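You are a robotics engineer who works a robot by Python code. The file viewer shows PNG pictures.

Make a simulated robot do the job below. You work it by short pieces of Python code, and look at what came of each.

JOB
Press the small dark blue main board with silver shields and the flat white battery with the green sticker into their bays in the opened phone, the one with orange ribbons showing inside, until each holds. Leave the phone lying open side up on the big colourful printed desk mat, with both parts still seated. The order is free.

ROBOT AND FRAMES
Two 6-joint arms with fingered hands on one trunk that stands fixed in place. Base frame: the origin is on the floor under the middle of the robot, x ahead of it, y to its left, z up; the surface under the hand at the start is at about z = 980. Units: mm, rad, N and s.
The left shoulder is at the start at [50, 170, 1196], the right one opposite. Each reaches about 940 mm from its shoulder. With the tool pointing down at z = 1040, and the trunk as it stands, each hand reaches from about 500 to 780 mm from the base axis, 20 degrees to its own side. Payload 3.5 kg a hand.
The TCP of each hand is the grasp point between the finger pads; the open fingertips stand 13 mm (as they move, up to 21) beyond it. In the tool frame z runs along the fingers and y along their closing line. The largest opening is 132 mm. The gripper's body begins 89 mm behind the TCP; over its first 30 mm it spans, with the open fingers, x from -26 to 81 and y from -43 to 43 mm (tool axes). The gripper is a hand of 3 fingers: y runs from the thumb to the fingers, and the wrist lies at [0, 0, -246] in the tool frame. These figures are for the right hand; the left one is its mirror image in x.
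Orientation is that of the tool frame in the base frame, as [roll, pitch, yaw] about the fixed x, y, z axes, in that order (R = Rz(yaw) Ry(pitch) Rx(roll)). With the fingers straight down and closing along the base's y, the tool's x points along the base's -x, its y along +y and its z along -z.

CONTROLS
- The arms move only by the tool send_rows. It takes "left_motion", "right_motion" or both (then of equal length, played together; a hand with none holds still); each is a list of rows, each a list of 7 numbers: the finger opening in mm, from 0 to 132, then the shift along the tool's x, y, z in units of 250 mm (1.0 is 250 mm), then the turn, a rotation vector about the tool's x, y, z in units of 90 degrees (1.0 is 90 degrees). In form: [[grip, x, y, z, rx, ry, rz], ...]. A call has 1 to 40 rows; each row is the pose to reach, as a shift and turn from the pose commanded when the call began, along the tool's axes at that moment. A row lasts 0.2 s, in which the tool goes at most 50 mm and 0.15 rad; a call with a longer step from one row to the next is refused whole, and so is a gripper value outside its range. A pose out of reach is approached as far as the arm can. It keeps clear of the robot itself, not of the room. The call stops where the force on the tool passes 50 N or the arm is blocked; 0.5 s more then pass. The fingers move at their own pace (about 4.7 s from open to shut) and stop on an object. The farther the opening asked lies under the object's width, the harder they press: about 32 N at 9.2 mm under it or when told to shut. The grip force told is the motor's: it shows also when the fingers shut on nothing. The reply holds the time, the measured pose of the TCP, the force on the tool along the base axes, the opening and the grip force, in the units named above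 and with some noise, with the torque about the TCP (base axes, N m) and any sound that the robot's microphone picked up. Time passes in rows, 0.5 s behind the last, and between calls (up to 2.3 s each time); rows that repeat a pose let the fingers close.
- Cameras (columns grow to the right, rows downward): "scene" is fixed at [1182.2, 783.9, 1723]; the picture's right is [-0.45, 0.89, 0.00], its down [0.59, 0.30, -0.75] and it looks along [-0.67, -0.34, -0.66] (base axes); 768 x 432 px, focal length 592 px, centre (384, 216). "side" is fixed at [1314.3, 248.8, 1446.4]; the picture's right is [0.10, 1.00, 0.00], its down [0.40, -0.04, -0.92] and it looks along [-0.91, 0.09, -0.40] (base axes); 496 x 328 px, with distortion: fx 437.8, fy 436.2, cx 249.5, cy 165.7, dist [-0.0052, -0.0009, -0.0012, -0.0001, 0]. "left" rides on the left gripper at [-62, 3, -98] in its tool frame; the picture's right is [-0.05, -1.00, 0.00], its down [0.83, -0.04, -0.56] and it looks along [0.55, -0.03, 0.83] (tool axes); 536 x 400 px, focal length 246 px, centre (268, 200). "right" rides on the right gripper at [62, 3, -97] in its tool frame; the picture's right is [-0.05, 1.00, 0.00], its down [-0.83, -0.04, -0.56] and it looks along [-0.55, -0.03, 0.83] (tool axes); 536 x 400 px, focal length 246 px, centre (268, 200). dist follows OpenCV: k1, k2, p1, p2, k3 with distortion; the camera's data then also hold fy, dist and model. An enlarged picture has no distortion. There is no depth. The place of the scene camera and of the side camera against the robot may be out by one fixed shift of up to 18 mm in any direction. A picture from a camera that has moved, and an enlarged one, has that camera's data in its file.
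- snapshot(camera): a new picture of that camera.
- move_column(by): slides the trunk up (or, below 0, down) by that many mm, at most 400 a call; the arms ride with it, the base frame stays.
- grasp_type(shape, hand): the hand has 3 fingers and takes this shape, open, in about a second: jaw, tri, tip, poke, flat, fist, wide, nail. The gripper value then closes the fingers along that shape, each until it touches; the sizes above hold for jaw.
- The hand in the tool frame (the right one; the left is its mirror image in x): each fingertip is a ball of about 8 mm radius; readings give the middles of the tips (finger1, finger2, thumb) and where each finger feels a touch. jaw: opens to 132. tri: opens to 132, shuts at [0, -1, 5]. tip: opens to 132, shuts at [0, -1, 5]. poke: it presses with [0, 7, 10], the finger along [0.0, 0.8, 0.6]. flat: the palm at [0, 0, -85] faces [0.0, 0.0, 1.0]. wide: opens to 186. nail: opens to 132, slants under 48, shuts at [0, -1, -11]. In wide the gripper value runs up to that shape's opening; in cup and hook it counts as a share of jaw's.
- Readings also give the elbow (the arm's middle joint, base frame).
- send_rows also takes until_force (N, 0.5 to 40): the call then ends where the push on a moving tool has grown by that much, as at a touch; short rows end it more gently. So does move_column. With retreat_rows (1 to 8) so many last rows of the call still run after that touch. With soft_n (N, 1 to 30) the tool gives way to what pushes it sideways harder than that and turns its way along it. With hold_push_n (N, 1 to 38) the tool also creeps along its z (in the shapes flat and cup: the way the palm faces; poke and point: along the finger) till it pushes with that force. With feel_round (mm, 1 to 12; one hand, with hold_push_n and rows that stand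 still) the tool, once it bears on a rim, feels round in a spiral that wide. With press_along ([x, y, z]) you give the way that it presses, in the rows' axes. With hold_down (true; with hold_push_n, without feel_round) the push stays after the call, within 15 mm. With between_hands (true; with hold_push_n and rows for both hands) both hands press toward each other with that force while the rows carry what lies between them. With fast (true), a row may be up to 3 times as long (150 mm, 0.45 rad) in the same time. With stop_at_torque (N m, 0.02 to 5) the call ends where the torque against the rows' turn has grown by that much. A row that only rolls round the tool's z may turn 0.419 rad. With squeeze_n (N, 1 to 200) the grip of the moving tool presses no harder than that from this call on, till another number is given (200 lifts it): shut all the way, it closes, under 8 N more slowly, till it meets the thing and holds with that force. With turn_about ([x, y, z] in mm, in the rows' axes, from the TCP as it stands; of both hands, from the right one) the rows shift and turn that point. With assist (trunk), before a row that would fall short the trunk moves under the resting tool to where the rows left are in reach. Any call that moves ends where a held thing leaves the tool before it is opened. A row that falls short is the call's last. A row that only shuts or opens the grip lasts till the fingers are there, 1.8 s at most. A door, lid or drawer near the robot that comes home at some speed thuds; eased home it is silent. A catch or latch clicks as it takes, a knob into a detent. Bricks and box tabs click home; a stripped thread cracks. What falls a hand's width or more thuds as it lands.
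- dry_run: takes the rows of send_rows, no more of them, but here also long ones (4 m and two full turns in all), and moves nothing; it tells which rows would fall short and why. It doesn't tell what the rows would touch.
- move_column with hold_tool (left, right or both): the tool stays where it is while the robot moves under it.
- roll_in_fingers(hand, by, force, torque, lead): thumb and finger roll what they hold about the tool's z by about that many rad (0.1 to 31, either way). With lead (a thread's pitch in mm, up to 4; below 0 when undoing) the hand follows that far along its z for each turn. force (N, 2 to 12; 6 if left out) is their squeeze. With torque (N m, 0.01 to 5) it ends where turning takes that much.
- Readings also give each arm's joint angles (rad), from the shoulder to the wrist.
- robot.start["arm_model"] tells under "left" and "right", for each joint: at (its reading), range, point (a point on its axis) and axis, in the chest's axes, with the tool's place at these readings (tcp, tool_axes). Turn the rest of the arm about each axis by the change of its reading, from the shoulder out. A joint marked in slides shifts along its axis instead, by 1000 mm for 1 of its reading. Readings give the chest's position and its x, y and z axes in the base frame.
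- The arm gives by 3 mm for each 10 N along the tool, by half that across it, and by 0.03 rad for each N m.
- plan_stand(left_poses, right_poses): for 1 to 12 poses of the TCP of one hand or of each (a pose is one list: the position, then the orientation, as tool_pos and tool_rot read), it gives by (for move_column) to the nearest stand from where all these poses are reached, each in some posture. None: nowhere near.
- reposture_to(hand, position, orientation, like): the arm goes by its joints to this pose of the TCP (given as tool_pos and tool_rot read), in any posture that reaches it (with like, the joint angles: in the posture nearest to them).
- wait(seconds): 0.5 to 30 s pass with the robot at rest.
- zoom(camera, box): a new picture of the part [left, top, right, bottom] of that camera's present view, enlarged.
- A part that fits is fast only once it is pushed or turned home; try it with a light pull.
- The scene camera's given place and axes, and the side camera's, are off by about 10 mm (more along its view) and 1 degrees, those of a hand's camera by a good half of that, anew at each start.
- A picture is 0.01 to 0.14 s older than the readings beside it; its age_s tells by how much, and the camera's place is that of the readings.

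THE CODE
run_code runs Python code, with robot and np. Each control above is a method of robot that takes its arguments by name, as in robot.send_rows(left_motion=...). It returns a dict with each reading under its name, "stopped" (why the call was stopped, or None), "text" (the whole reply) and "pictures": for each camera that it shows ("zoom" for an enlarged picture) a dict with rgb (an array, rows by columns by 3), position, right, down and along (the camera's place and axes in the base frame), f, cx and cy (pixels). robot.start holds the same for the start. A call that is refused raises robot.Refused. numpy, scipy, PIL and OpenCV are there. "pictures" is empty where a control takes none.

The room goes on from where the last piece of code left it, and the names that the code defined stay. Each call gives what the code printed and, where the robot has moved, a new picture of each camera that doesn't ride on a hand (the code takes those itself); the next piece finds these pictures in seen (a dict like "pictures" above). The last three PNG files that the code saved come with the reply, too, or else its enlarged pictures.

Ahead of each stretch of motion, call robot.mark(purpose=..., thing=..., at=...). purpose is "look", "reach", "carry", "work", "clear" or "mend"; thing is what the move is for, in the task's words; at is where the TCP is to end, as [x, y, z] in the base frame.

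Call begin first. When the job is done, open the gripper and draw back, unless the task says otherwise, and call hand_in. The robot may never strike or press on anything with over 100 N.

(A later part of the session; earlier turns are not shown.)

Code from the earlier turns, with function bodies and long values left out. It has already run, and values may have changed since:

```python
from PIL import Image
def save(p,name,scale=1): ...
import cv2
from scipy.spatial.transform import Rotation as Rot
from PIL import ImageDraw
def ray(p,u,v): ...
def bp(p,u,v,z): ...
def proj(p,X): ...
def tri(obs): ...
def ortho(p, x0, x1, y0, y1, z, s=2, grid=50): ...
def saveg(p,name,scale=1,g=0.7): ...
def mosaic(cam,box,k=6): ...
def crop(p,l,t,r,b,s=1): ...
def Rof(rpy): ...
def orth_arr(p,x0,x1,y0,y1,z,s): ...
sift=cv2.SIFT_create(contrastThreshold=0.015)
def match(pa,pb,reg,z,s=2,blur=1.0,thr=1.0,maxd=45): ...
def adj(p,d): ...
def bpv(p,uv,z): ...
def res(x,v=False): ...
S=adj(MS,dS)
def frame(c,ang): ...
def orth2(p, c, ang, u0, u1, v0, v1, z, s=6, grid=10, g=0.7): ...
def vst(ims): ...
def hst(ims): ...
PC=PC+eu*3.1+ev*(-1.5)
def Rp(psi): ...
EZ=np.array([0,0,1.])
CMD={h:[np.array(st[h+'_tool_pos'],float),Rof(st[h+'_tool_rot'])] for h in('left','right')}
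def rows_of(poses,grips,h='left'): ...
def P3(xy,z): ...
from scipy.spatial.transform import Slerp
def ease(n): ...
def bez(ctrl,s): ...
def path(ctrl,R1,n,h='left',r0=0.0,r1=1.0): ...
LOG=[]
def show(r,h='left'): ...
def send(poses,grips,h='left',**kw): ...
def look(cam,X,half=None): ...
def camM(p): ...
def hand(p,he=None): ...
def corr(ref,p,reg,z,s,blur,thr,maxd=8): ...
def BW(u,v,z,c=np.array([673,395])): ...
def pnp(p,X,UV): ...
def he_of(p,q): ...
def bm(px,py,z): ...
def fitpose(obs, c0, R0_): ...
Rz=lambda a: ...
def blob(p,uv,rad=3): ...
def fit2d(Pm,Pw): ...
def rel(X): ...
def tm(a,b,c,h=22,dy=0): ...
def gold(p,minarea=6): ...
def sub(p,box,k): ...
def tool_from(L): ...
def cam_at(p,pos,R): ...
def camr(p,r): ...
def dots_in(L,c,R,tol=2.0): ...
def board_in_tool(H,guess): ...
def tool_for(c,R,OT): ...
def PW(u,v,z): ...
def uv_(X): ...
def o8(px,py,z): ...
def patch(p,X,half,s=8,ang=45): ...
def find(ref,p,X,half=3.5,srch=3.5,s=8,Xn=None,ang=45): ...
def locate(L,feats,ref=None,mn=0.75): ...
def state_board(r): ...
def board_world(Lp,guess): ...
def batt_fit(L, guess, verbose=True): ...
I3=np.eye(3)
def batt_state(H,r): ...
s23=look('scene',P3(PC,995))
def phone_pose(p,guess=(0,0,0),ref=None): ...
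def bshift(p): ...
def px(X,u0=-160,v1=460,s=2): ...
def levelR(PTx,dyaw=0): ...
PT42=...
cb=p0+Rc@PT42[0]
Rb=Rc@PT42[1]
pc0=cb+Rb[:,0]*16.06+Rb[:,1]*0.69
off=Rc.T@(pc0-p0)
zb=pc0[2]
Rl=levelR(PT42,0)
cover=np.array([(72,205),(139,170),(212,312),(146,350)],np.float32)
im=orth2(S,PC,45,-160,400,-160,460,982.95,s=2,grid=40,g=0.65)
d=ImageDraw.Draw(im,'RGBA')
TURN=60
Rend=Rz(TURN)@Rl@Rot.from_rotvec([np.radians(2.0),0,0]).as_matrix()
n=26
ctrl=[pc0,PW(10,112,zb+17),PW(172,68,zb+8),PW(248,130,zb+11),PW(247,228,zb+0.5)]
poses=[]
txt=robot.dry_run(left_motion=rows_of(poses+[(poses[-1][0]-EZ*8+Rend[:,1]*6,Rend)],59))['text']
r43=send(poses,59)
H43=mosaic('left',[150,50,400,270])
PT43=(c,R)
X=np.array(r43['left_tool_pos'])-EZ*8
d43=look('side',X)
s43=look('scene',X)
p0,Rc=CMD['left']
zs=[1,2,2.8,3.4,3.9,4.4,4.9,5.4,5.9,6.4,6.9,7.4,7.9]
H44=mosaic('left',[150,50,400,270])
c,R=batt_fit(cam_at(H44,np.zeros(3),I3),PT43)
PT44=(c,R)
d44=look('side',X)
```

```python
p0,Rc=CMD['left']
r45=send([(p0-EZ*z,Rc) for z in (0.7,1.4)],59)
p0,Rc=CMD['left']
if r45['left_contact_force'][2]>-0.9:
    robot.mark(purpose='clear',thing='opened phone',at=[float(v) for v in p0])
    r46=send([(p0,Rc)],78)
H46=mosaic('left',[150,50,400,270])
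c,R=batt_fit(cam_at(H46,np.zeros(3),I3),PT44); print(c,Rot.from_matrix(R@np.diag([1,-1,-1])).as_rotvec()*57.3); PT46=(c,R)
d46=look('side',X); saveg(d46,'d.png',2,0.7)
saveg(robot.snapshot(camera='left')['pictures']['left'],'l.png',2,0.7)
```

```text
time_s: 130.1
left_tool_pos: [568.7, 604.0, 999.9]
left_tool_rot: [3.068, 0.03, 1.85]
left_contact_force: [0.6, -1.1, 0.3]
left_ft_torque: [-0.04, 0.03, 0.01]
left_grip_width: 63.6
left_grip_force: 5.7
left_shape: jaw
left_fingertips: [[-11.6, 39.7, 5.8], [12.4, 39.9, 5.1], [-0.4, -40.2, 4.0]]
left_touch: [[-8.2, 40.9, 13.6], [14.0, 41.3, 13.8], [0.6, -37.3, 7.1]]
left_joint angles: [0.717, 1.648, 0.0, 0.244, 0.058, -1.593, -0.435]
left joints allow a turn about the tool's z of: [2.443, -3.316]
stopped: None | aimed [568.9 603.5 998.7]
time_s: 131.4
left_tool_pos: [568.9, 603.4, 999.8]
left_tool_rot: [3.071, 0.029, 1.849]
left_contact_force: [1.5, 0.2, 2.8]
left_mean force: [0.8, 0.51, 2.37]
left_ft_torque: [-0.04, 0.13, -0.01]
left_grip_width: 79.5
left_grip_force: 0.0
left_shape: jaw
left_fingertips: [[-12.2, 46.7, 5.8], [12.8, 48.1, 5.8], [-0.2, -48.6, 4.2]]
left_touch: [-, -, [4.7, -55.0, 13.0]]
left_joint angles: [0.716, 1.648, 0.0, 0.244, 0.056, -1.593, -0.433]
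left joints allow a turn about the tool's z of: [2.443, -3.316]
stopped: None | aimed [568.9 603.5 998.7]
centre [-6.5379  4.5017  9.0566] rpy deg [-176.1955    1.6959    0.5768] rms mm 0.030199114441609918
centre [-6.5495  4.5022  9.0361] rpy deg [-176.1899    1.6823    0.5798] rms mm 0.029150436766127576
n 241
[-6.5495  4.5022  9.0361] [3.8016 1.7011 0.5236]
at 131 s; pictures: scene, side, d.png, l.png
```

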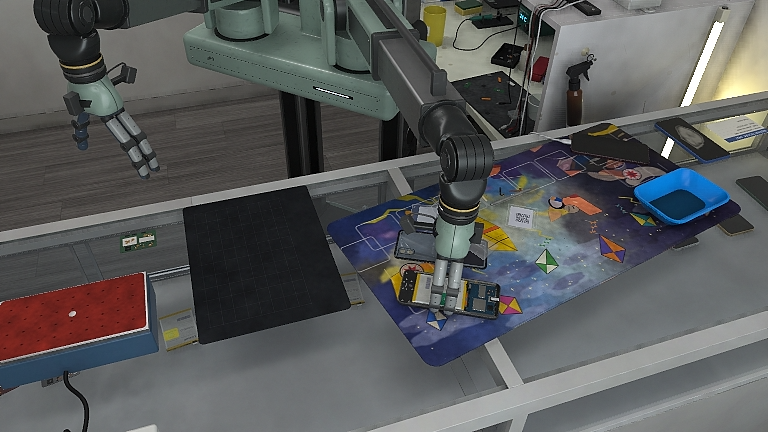

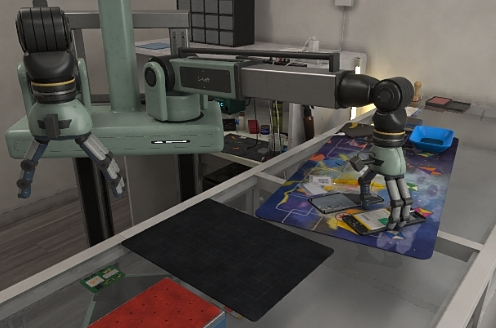

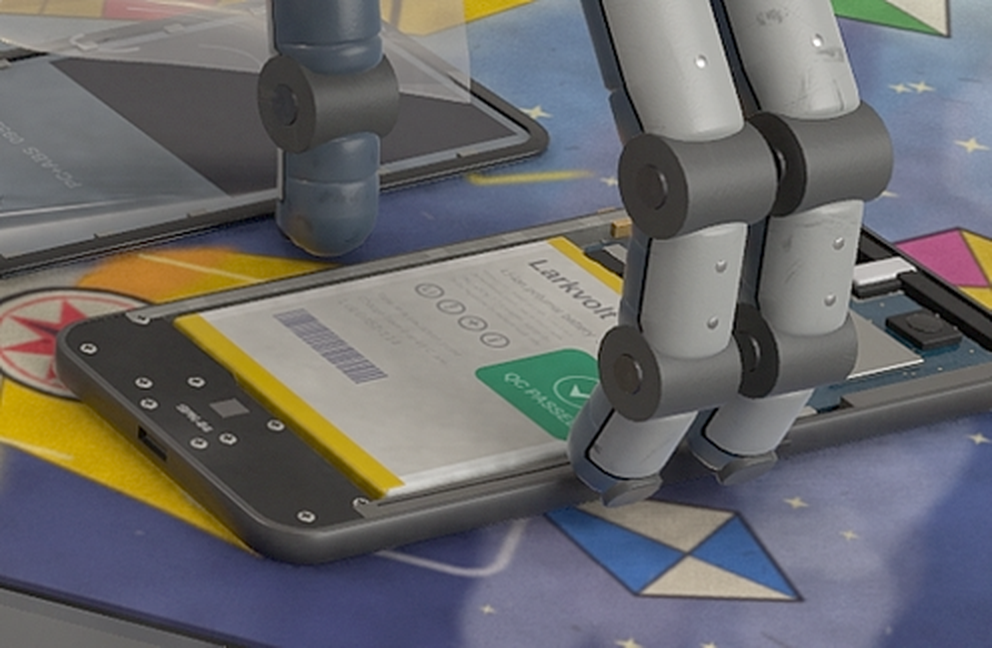

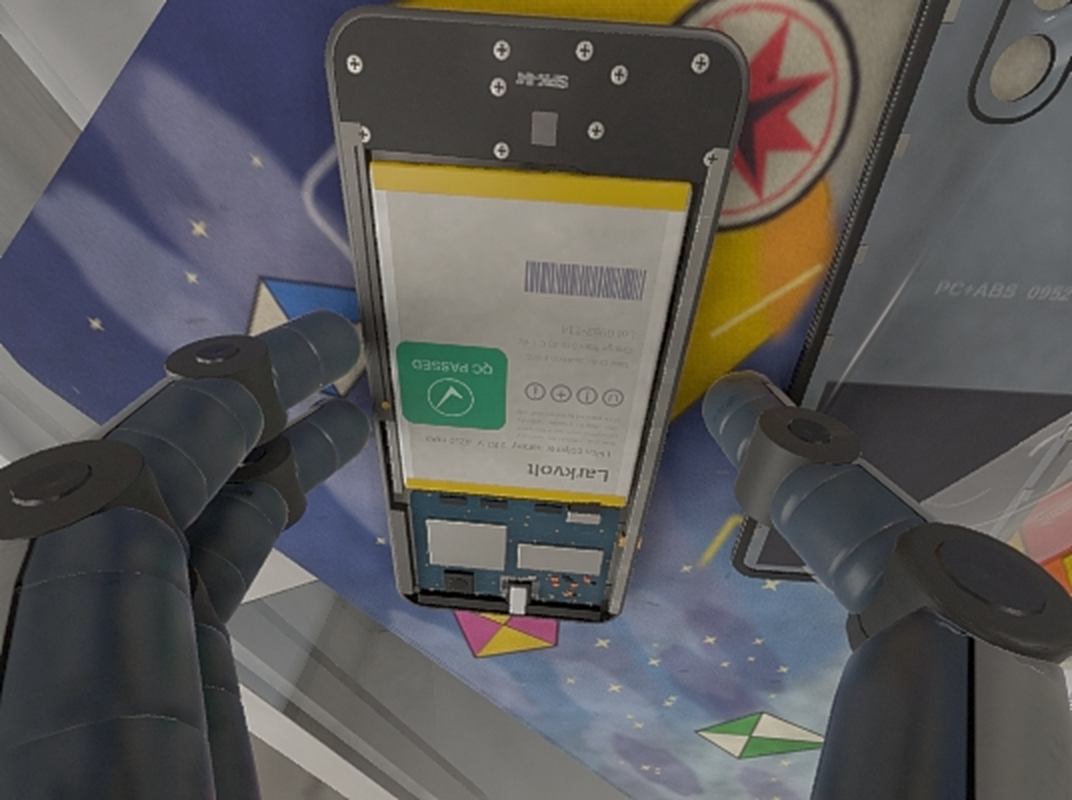

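```python
p0,Rc=CMD['left']
pF=p0+np.array([-15,-70,130.])
poses=path([p0+EZ*60,p0+EZ*110,pF],Rc,10)
grips=[78,78,78,84,90,96,100,100,100,100]
txt=robot.dry_run(left_motion=rows_of(poses,grips))['text']; print(txt); assert txt.startswith('every row')
robot.mark(purpose='clear',thing='opened phone',at=[float(v) for v in pF])
r47=send(poses,grips)
XC=PW(247,228,987)
s47=look('scene',XC); saveg(s47,'s.png',2,0.7)
d47=look('side',XC,half=(60,34)); saveg(d47,'d.png',2,0.7)
```

```text
every row is in reach
left fingertips at the last pose, as now bent (base frame): [[603.0, 535.0, 1127.0], [597.0, 558.0, 1127.0], [508.0, 520.0, 1122.0]]
time_s: 134.0
left_tool_pos: [554.1, 535.5, 1127.8]
left_tool_rot: [3.068, 0.028, 1.85]
left_contact_force: [0.9, 0.3, -0.1]
left_ft_torque: [-0.03, 0.01, -0.01]
left_grip_width: 100.1
left_grip_force: 0.1
left_shape: jaw
left_fingertips: [[-11.6, 57.7, 5.7], [11.2, 57.7, 5.0], [-0.6, -59.3, 4.2]]
left_joint angles: [0.648, 1.857, 0.0, 0.213, 0.054, -1.798, -0.353]
left joints allow a turn about the tool's z of: [2.618, -3.316]
stopped: None | aimed [ 553.9  533.5 1128.7]
at 134 s; pictures: scene, side, s.png, d.png
```

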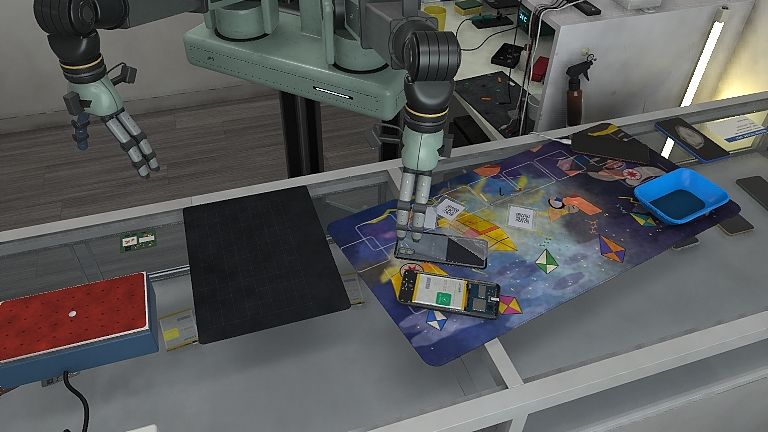

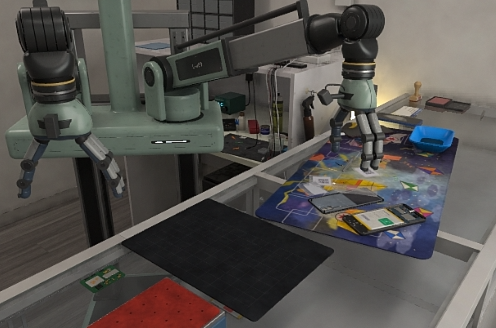

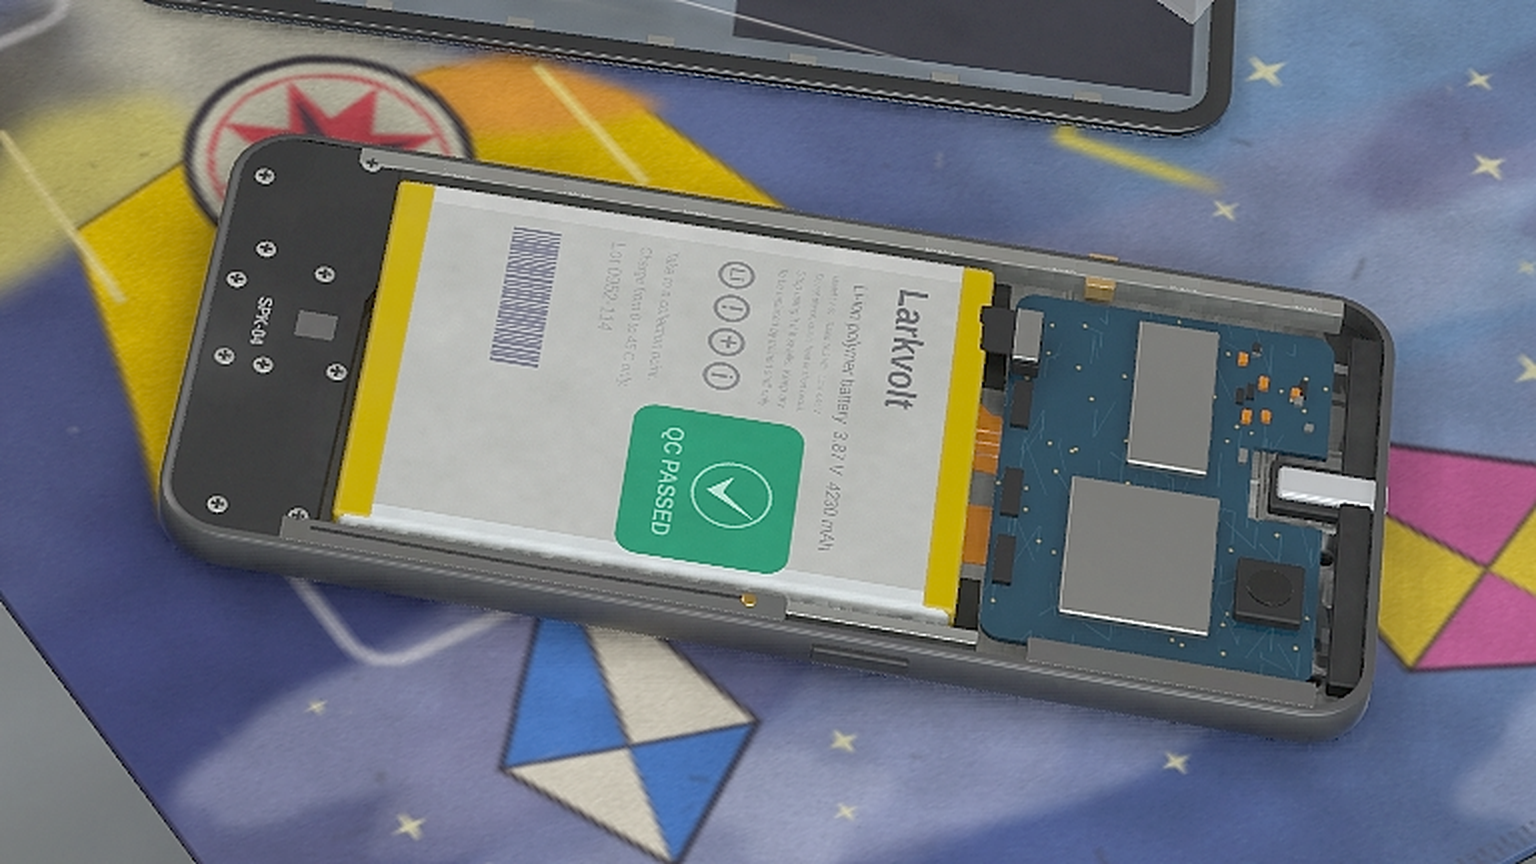

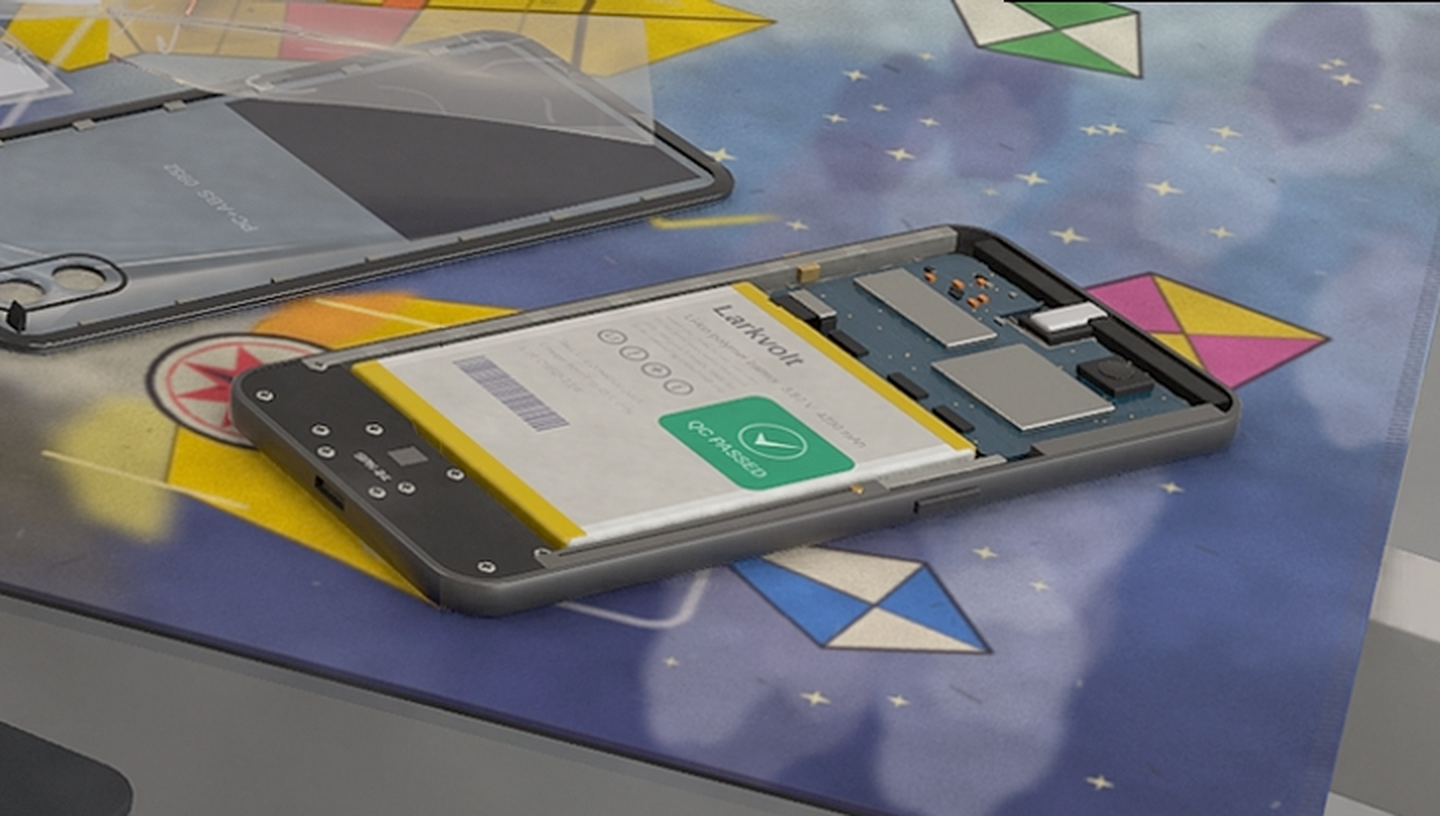

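```python
def ray(p,q):
    v=np.array(p['along'])+np.array(p['right'])*(q[0]-p['cx'])/p['f']+np.array(p['down'])*(q[1]-p['cy'])/p['f']; return np.array(p['position']),v/np.linalg.norm(v)
def tri2(pa,a,pb,b):
    A=np.zeros((3,3));B=np.zeros(3)
    for o,v in (ray(pa,a),ray(pb,b)):
        M=np.eye(3)-np.outer(v,v);A+=M;B+=M@o
    return np.linalg.solve(A,B)
reg=(int(XC[0]-85),int(XC[0]+85),int(XC[1]-110),int(XC[1]+110))
pts=[]
for z0 in (983,987.5,990.5):
    s_=5
    A=cv2.GaussianBlur(cv2.cvtColor(orth_arr(s47,*reg,z0,s_),cv2.COLOR_RGB2GRAY),(0,0),2);B=cv2.GaussianBlur(cv2.cvtColor(orth_arr(d47,*reg,z0,s_),cv2.COLOR_RGB2GRAY),(0,0),1.5)
    ka,da=sift.detectAndCompute(A,None);kb,db=sift.detectAndCompute(B,None)
    for m,n_ in cv2.BFMatcher().knnMatch(da,db,k=2):
        a=np.array(ka[m.queryIdx].pt);b=np.array(kb[m.trainIdx].pt)
        if m.distance<0.75*n_.distance and np.linalg.norm(a-b)<25:
            W_=lambda q:np.array([reg[1]-(q[1]+.5)/s_,reg[3]-(q[0]+.5)/s_,z0])
            pts.append(tri2(s47,proj(s47,W_(a)),d47,proj(d47,W_(b))))
pts=np.array(pts); L=(pts-P3(XC[:2],0))@Rz(105)
for nm,k in (('mat',(abs(L[:,1])>44)&(L[:,1]<55)|(abs(L[:,0])>88)&(L[:,1]<55)),('battery',(L[:,0]>-52)&(L[:,0]<20)&(abs(L[:,1])<28)),('board',(L[:,0]>36)&(L[:,0]<72)&(abs(L[:,1])<28)),('speaker plate',(L[:,0]<-62)&(L[:,0]>-80)&(abs(L[:,1])<33))):
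    print(nm,k.sum(),np.percentile(L[k,2],[15,50,85]).round(2))
orth2(s47,XC[:2],105,-95,95,-45,45,987,s=7,grid=10).save('a.png')
orth2(s23,PC,45,-95,95,-45,45,987,s=7,grid=10).save('b.png')
now=robot.snapshot(camera='scene')['pictures']['scene']['rgb']; st=robot.start['pictures']['scene']['rgb']
W=Image.new('RGB',(768,864)); W.paste(Image.fromarray(np.asarray(st).astype(np.uint8)),(0,0)); W.paste(Image.fromarray(np.asarray(now).astype(np.uint8)),(0,432)); W.resize((1152,1296),Image.LANCZOS).save('c.png')
print([ (r['time_s'],[l for l in r['text'].split('\n') if 'sound' in l or 'heard' in l]) for r in LOG if 'sound' in r['text'] or 'heard' in r['text']])
```

```text
mat 35 [982.86 982.98 983.1 ]
battery 223 [990.42 990.51 990.58]
board 14 [987.79 988.52 988.9 ]
speaker plate 37 [989.49 989.68 989.78]
[(41.5, ['heard: snap']), (65.0, ['heard: snap'])]
at 134 s; pictures: a.png, b.png, c.png
```

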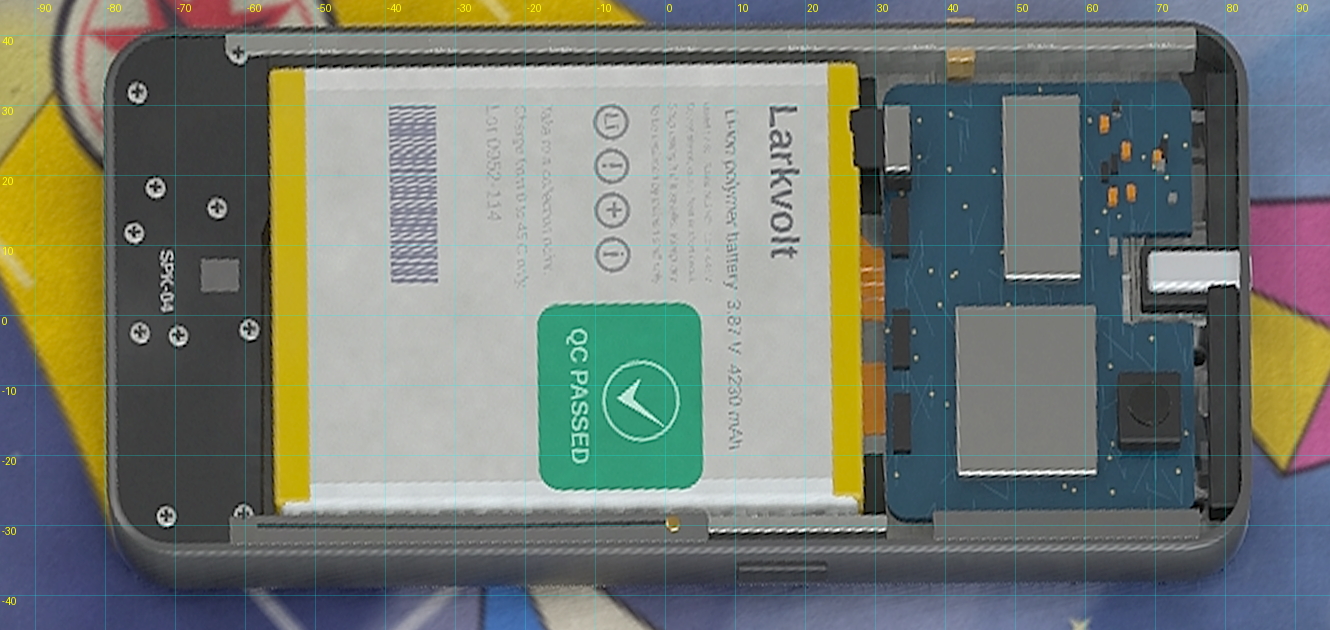

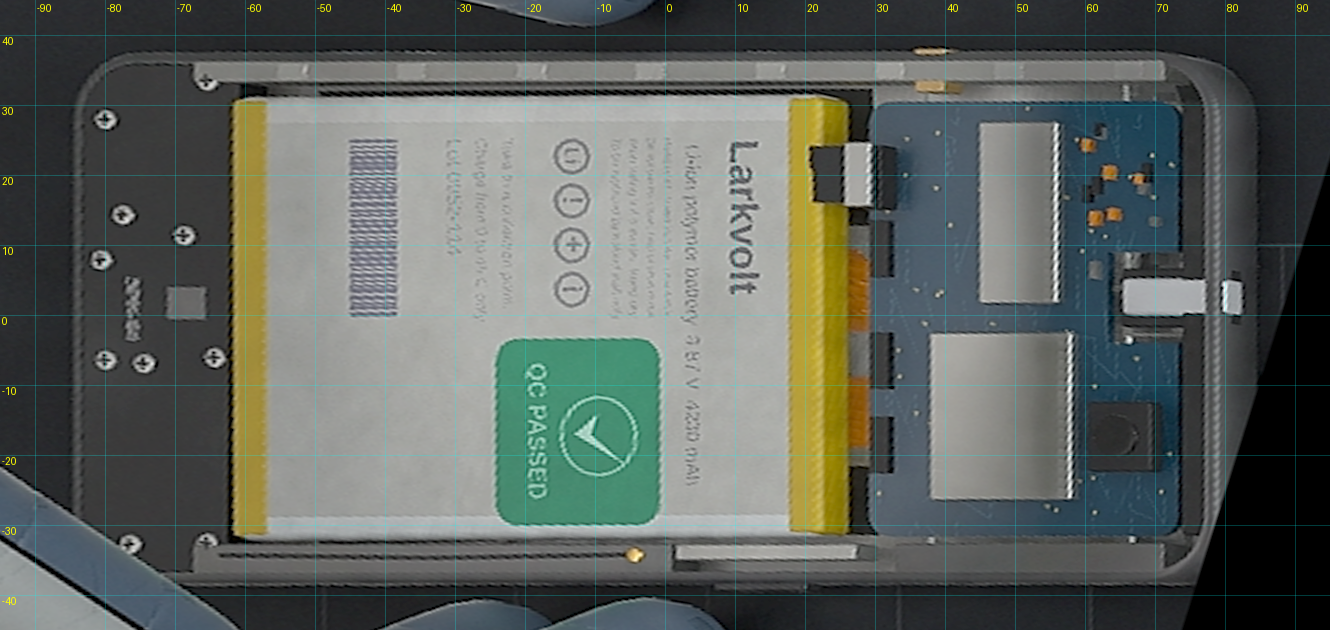

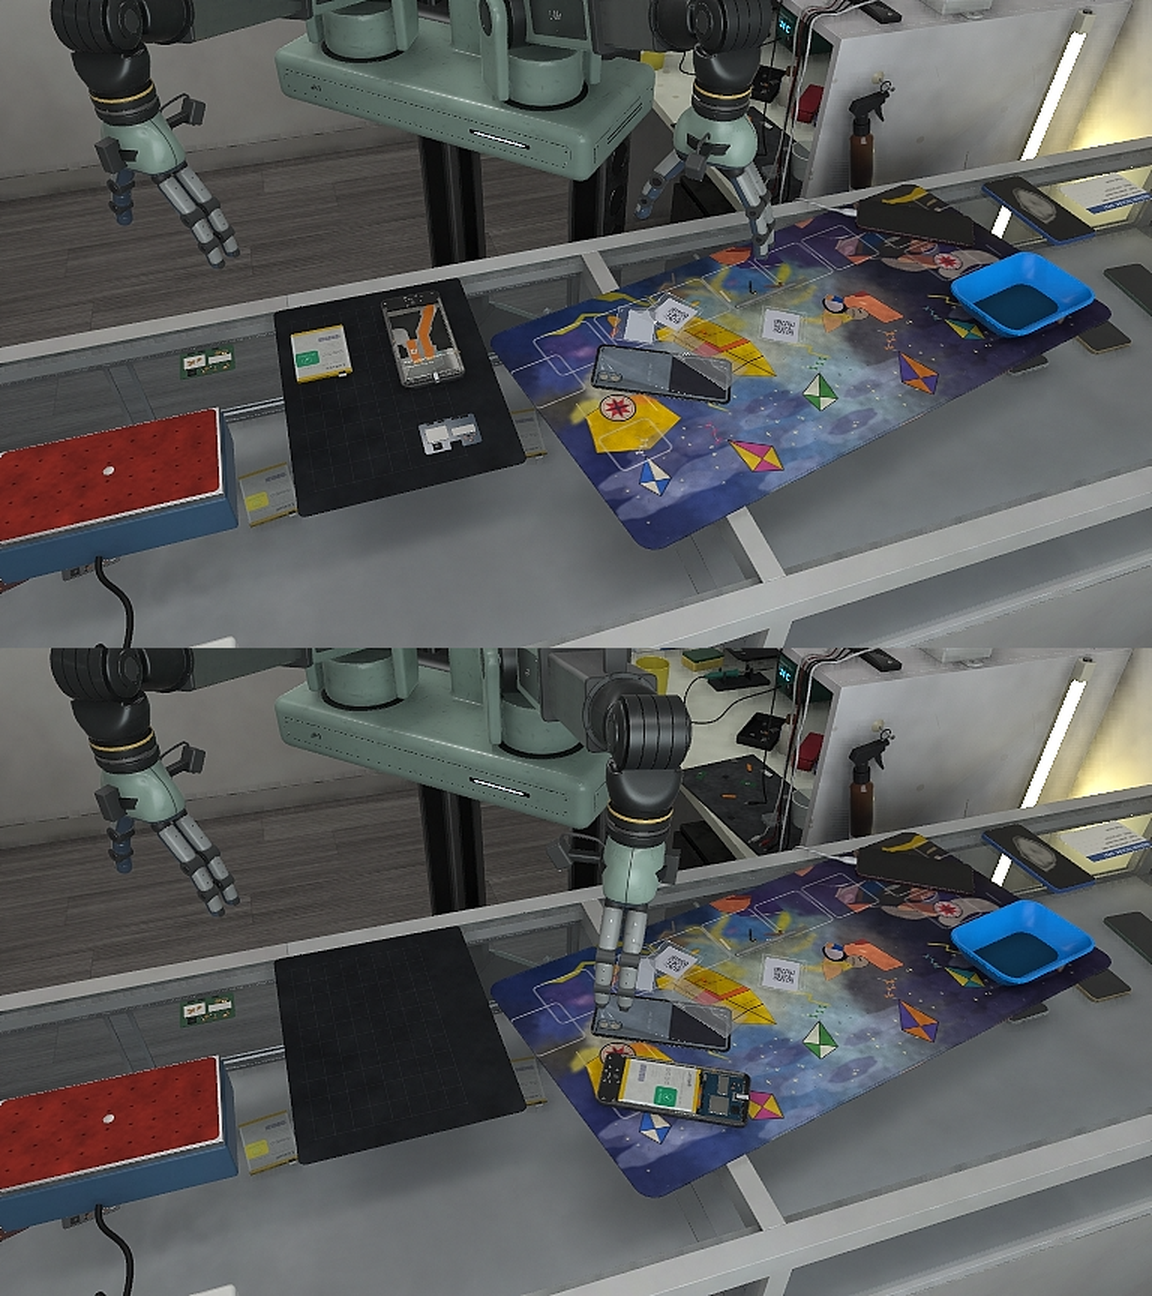

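Request:
hand_in()

```text
Handed in.
```

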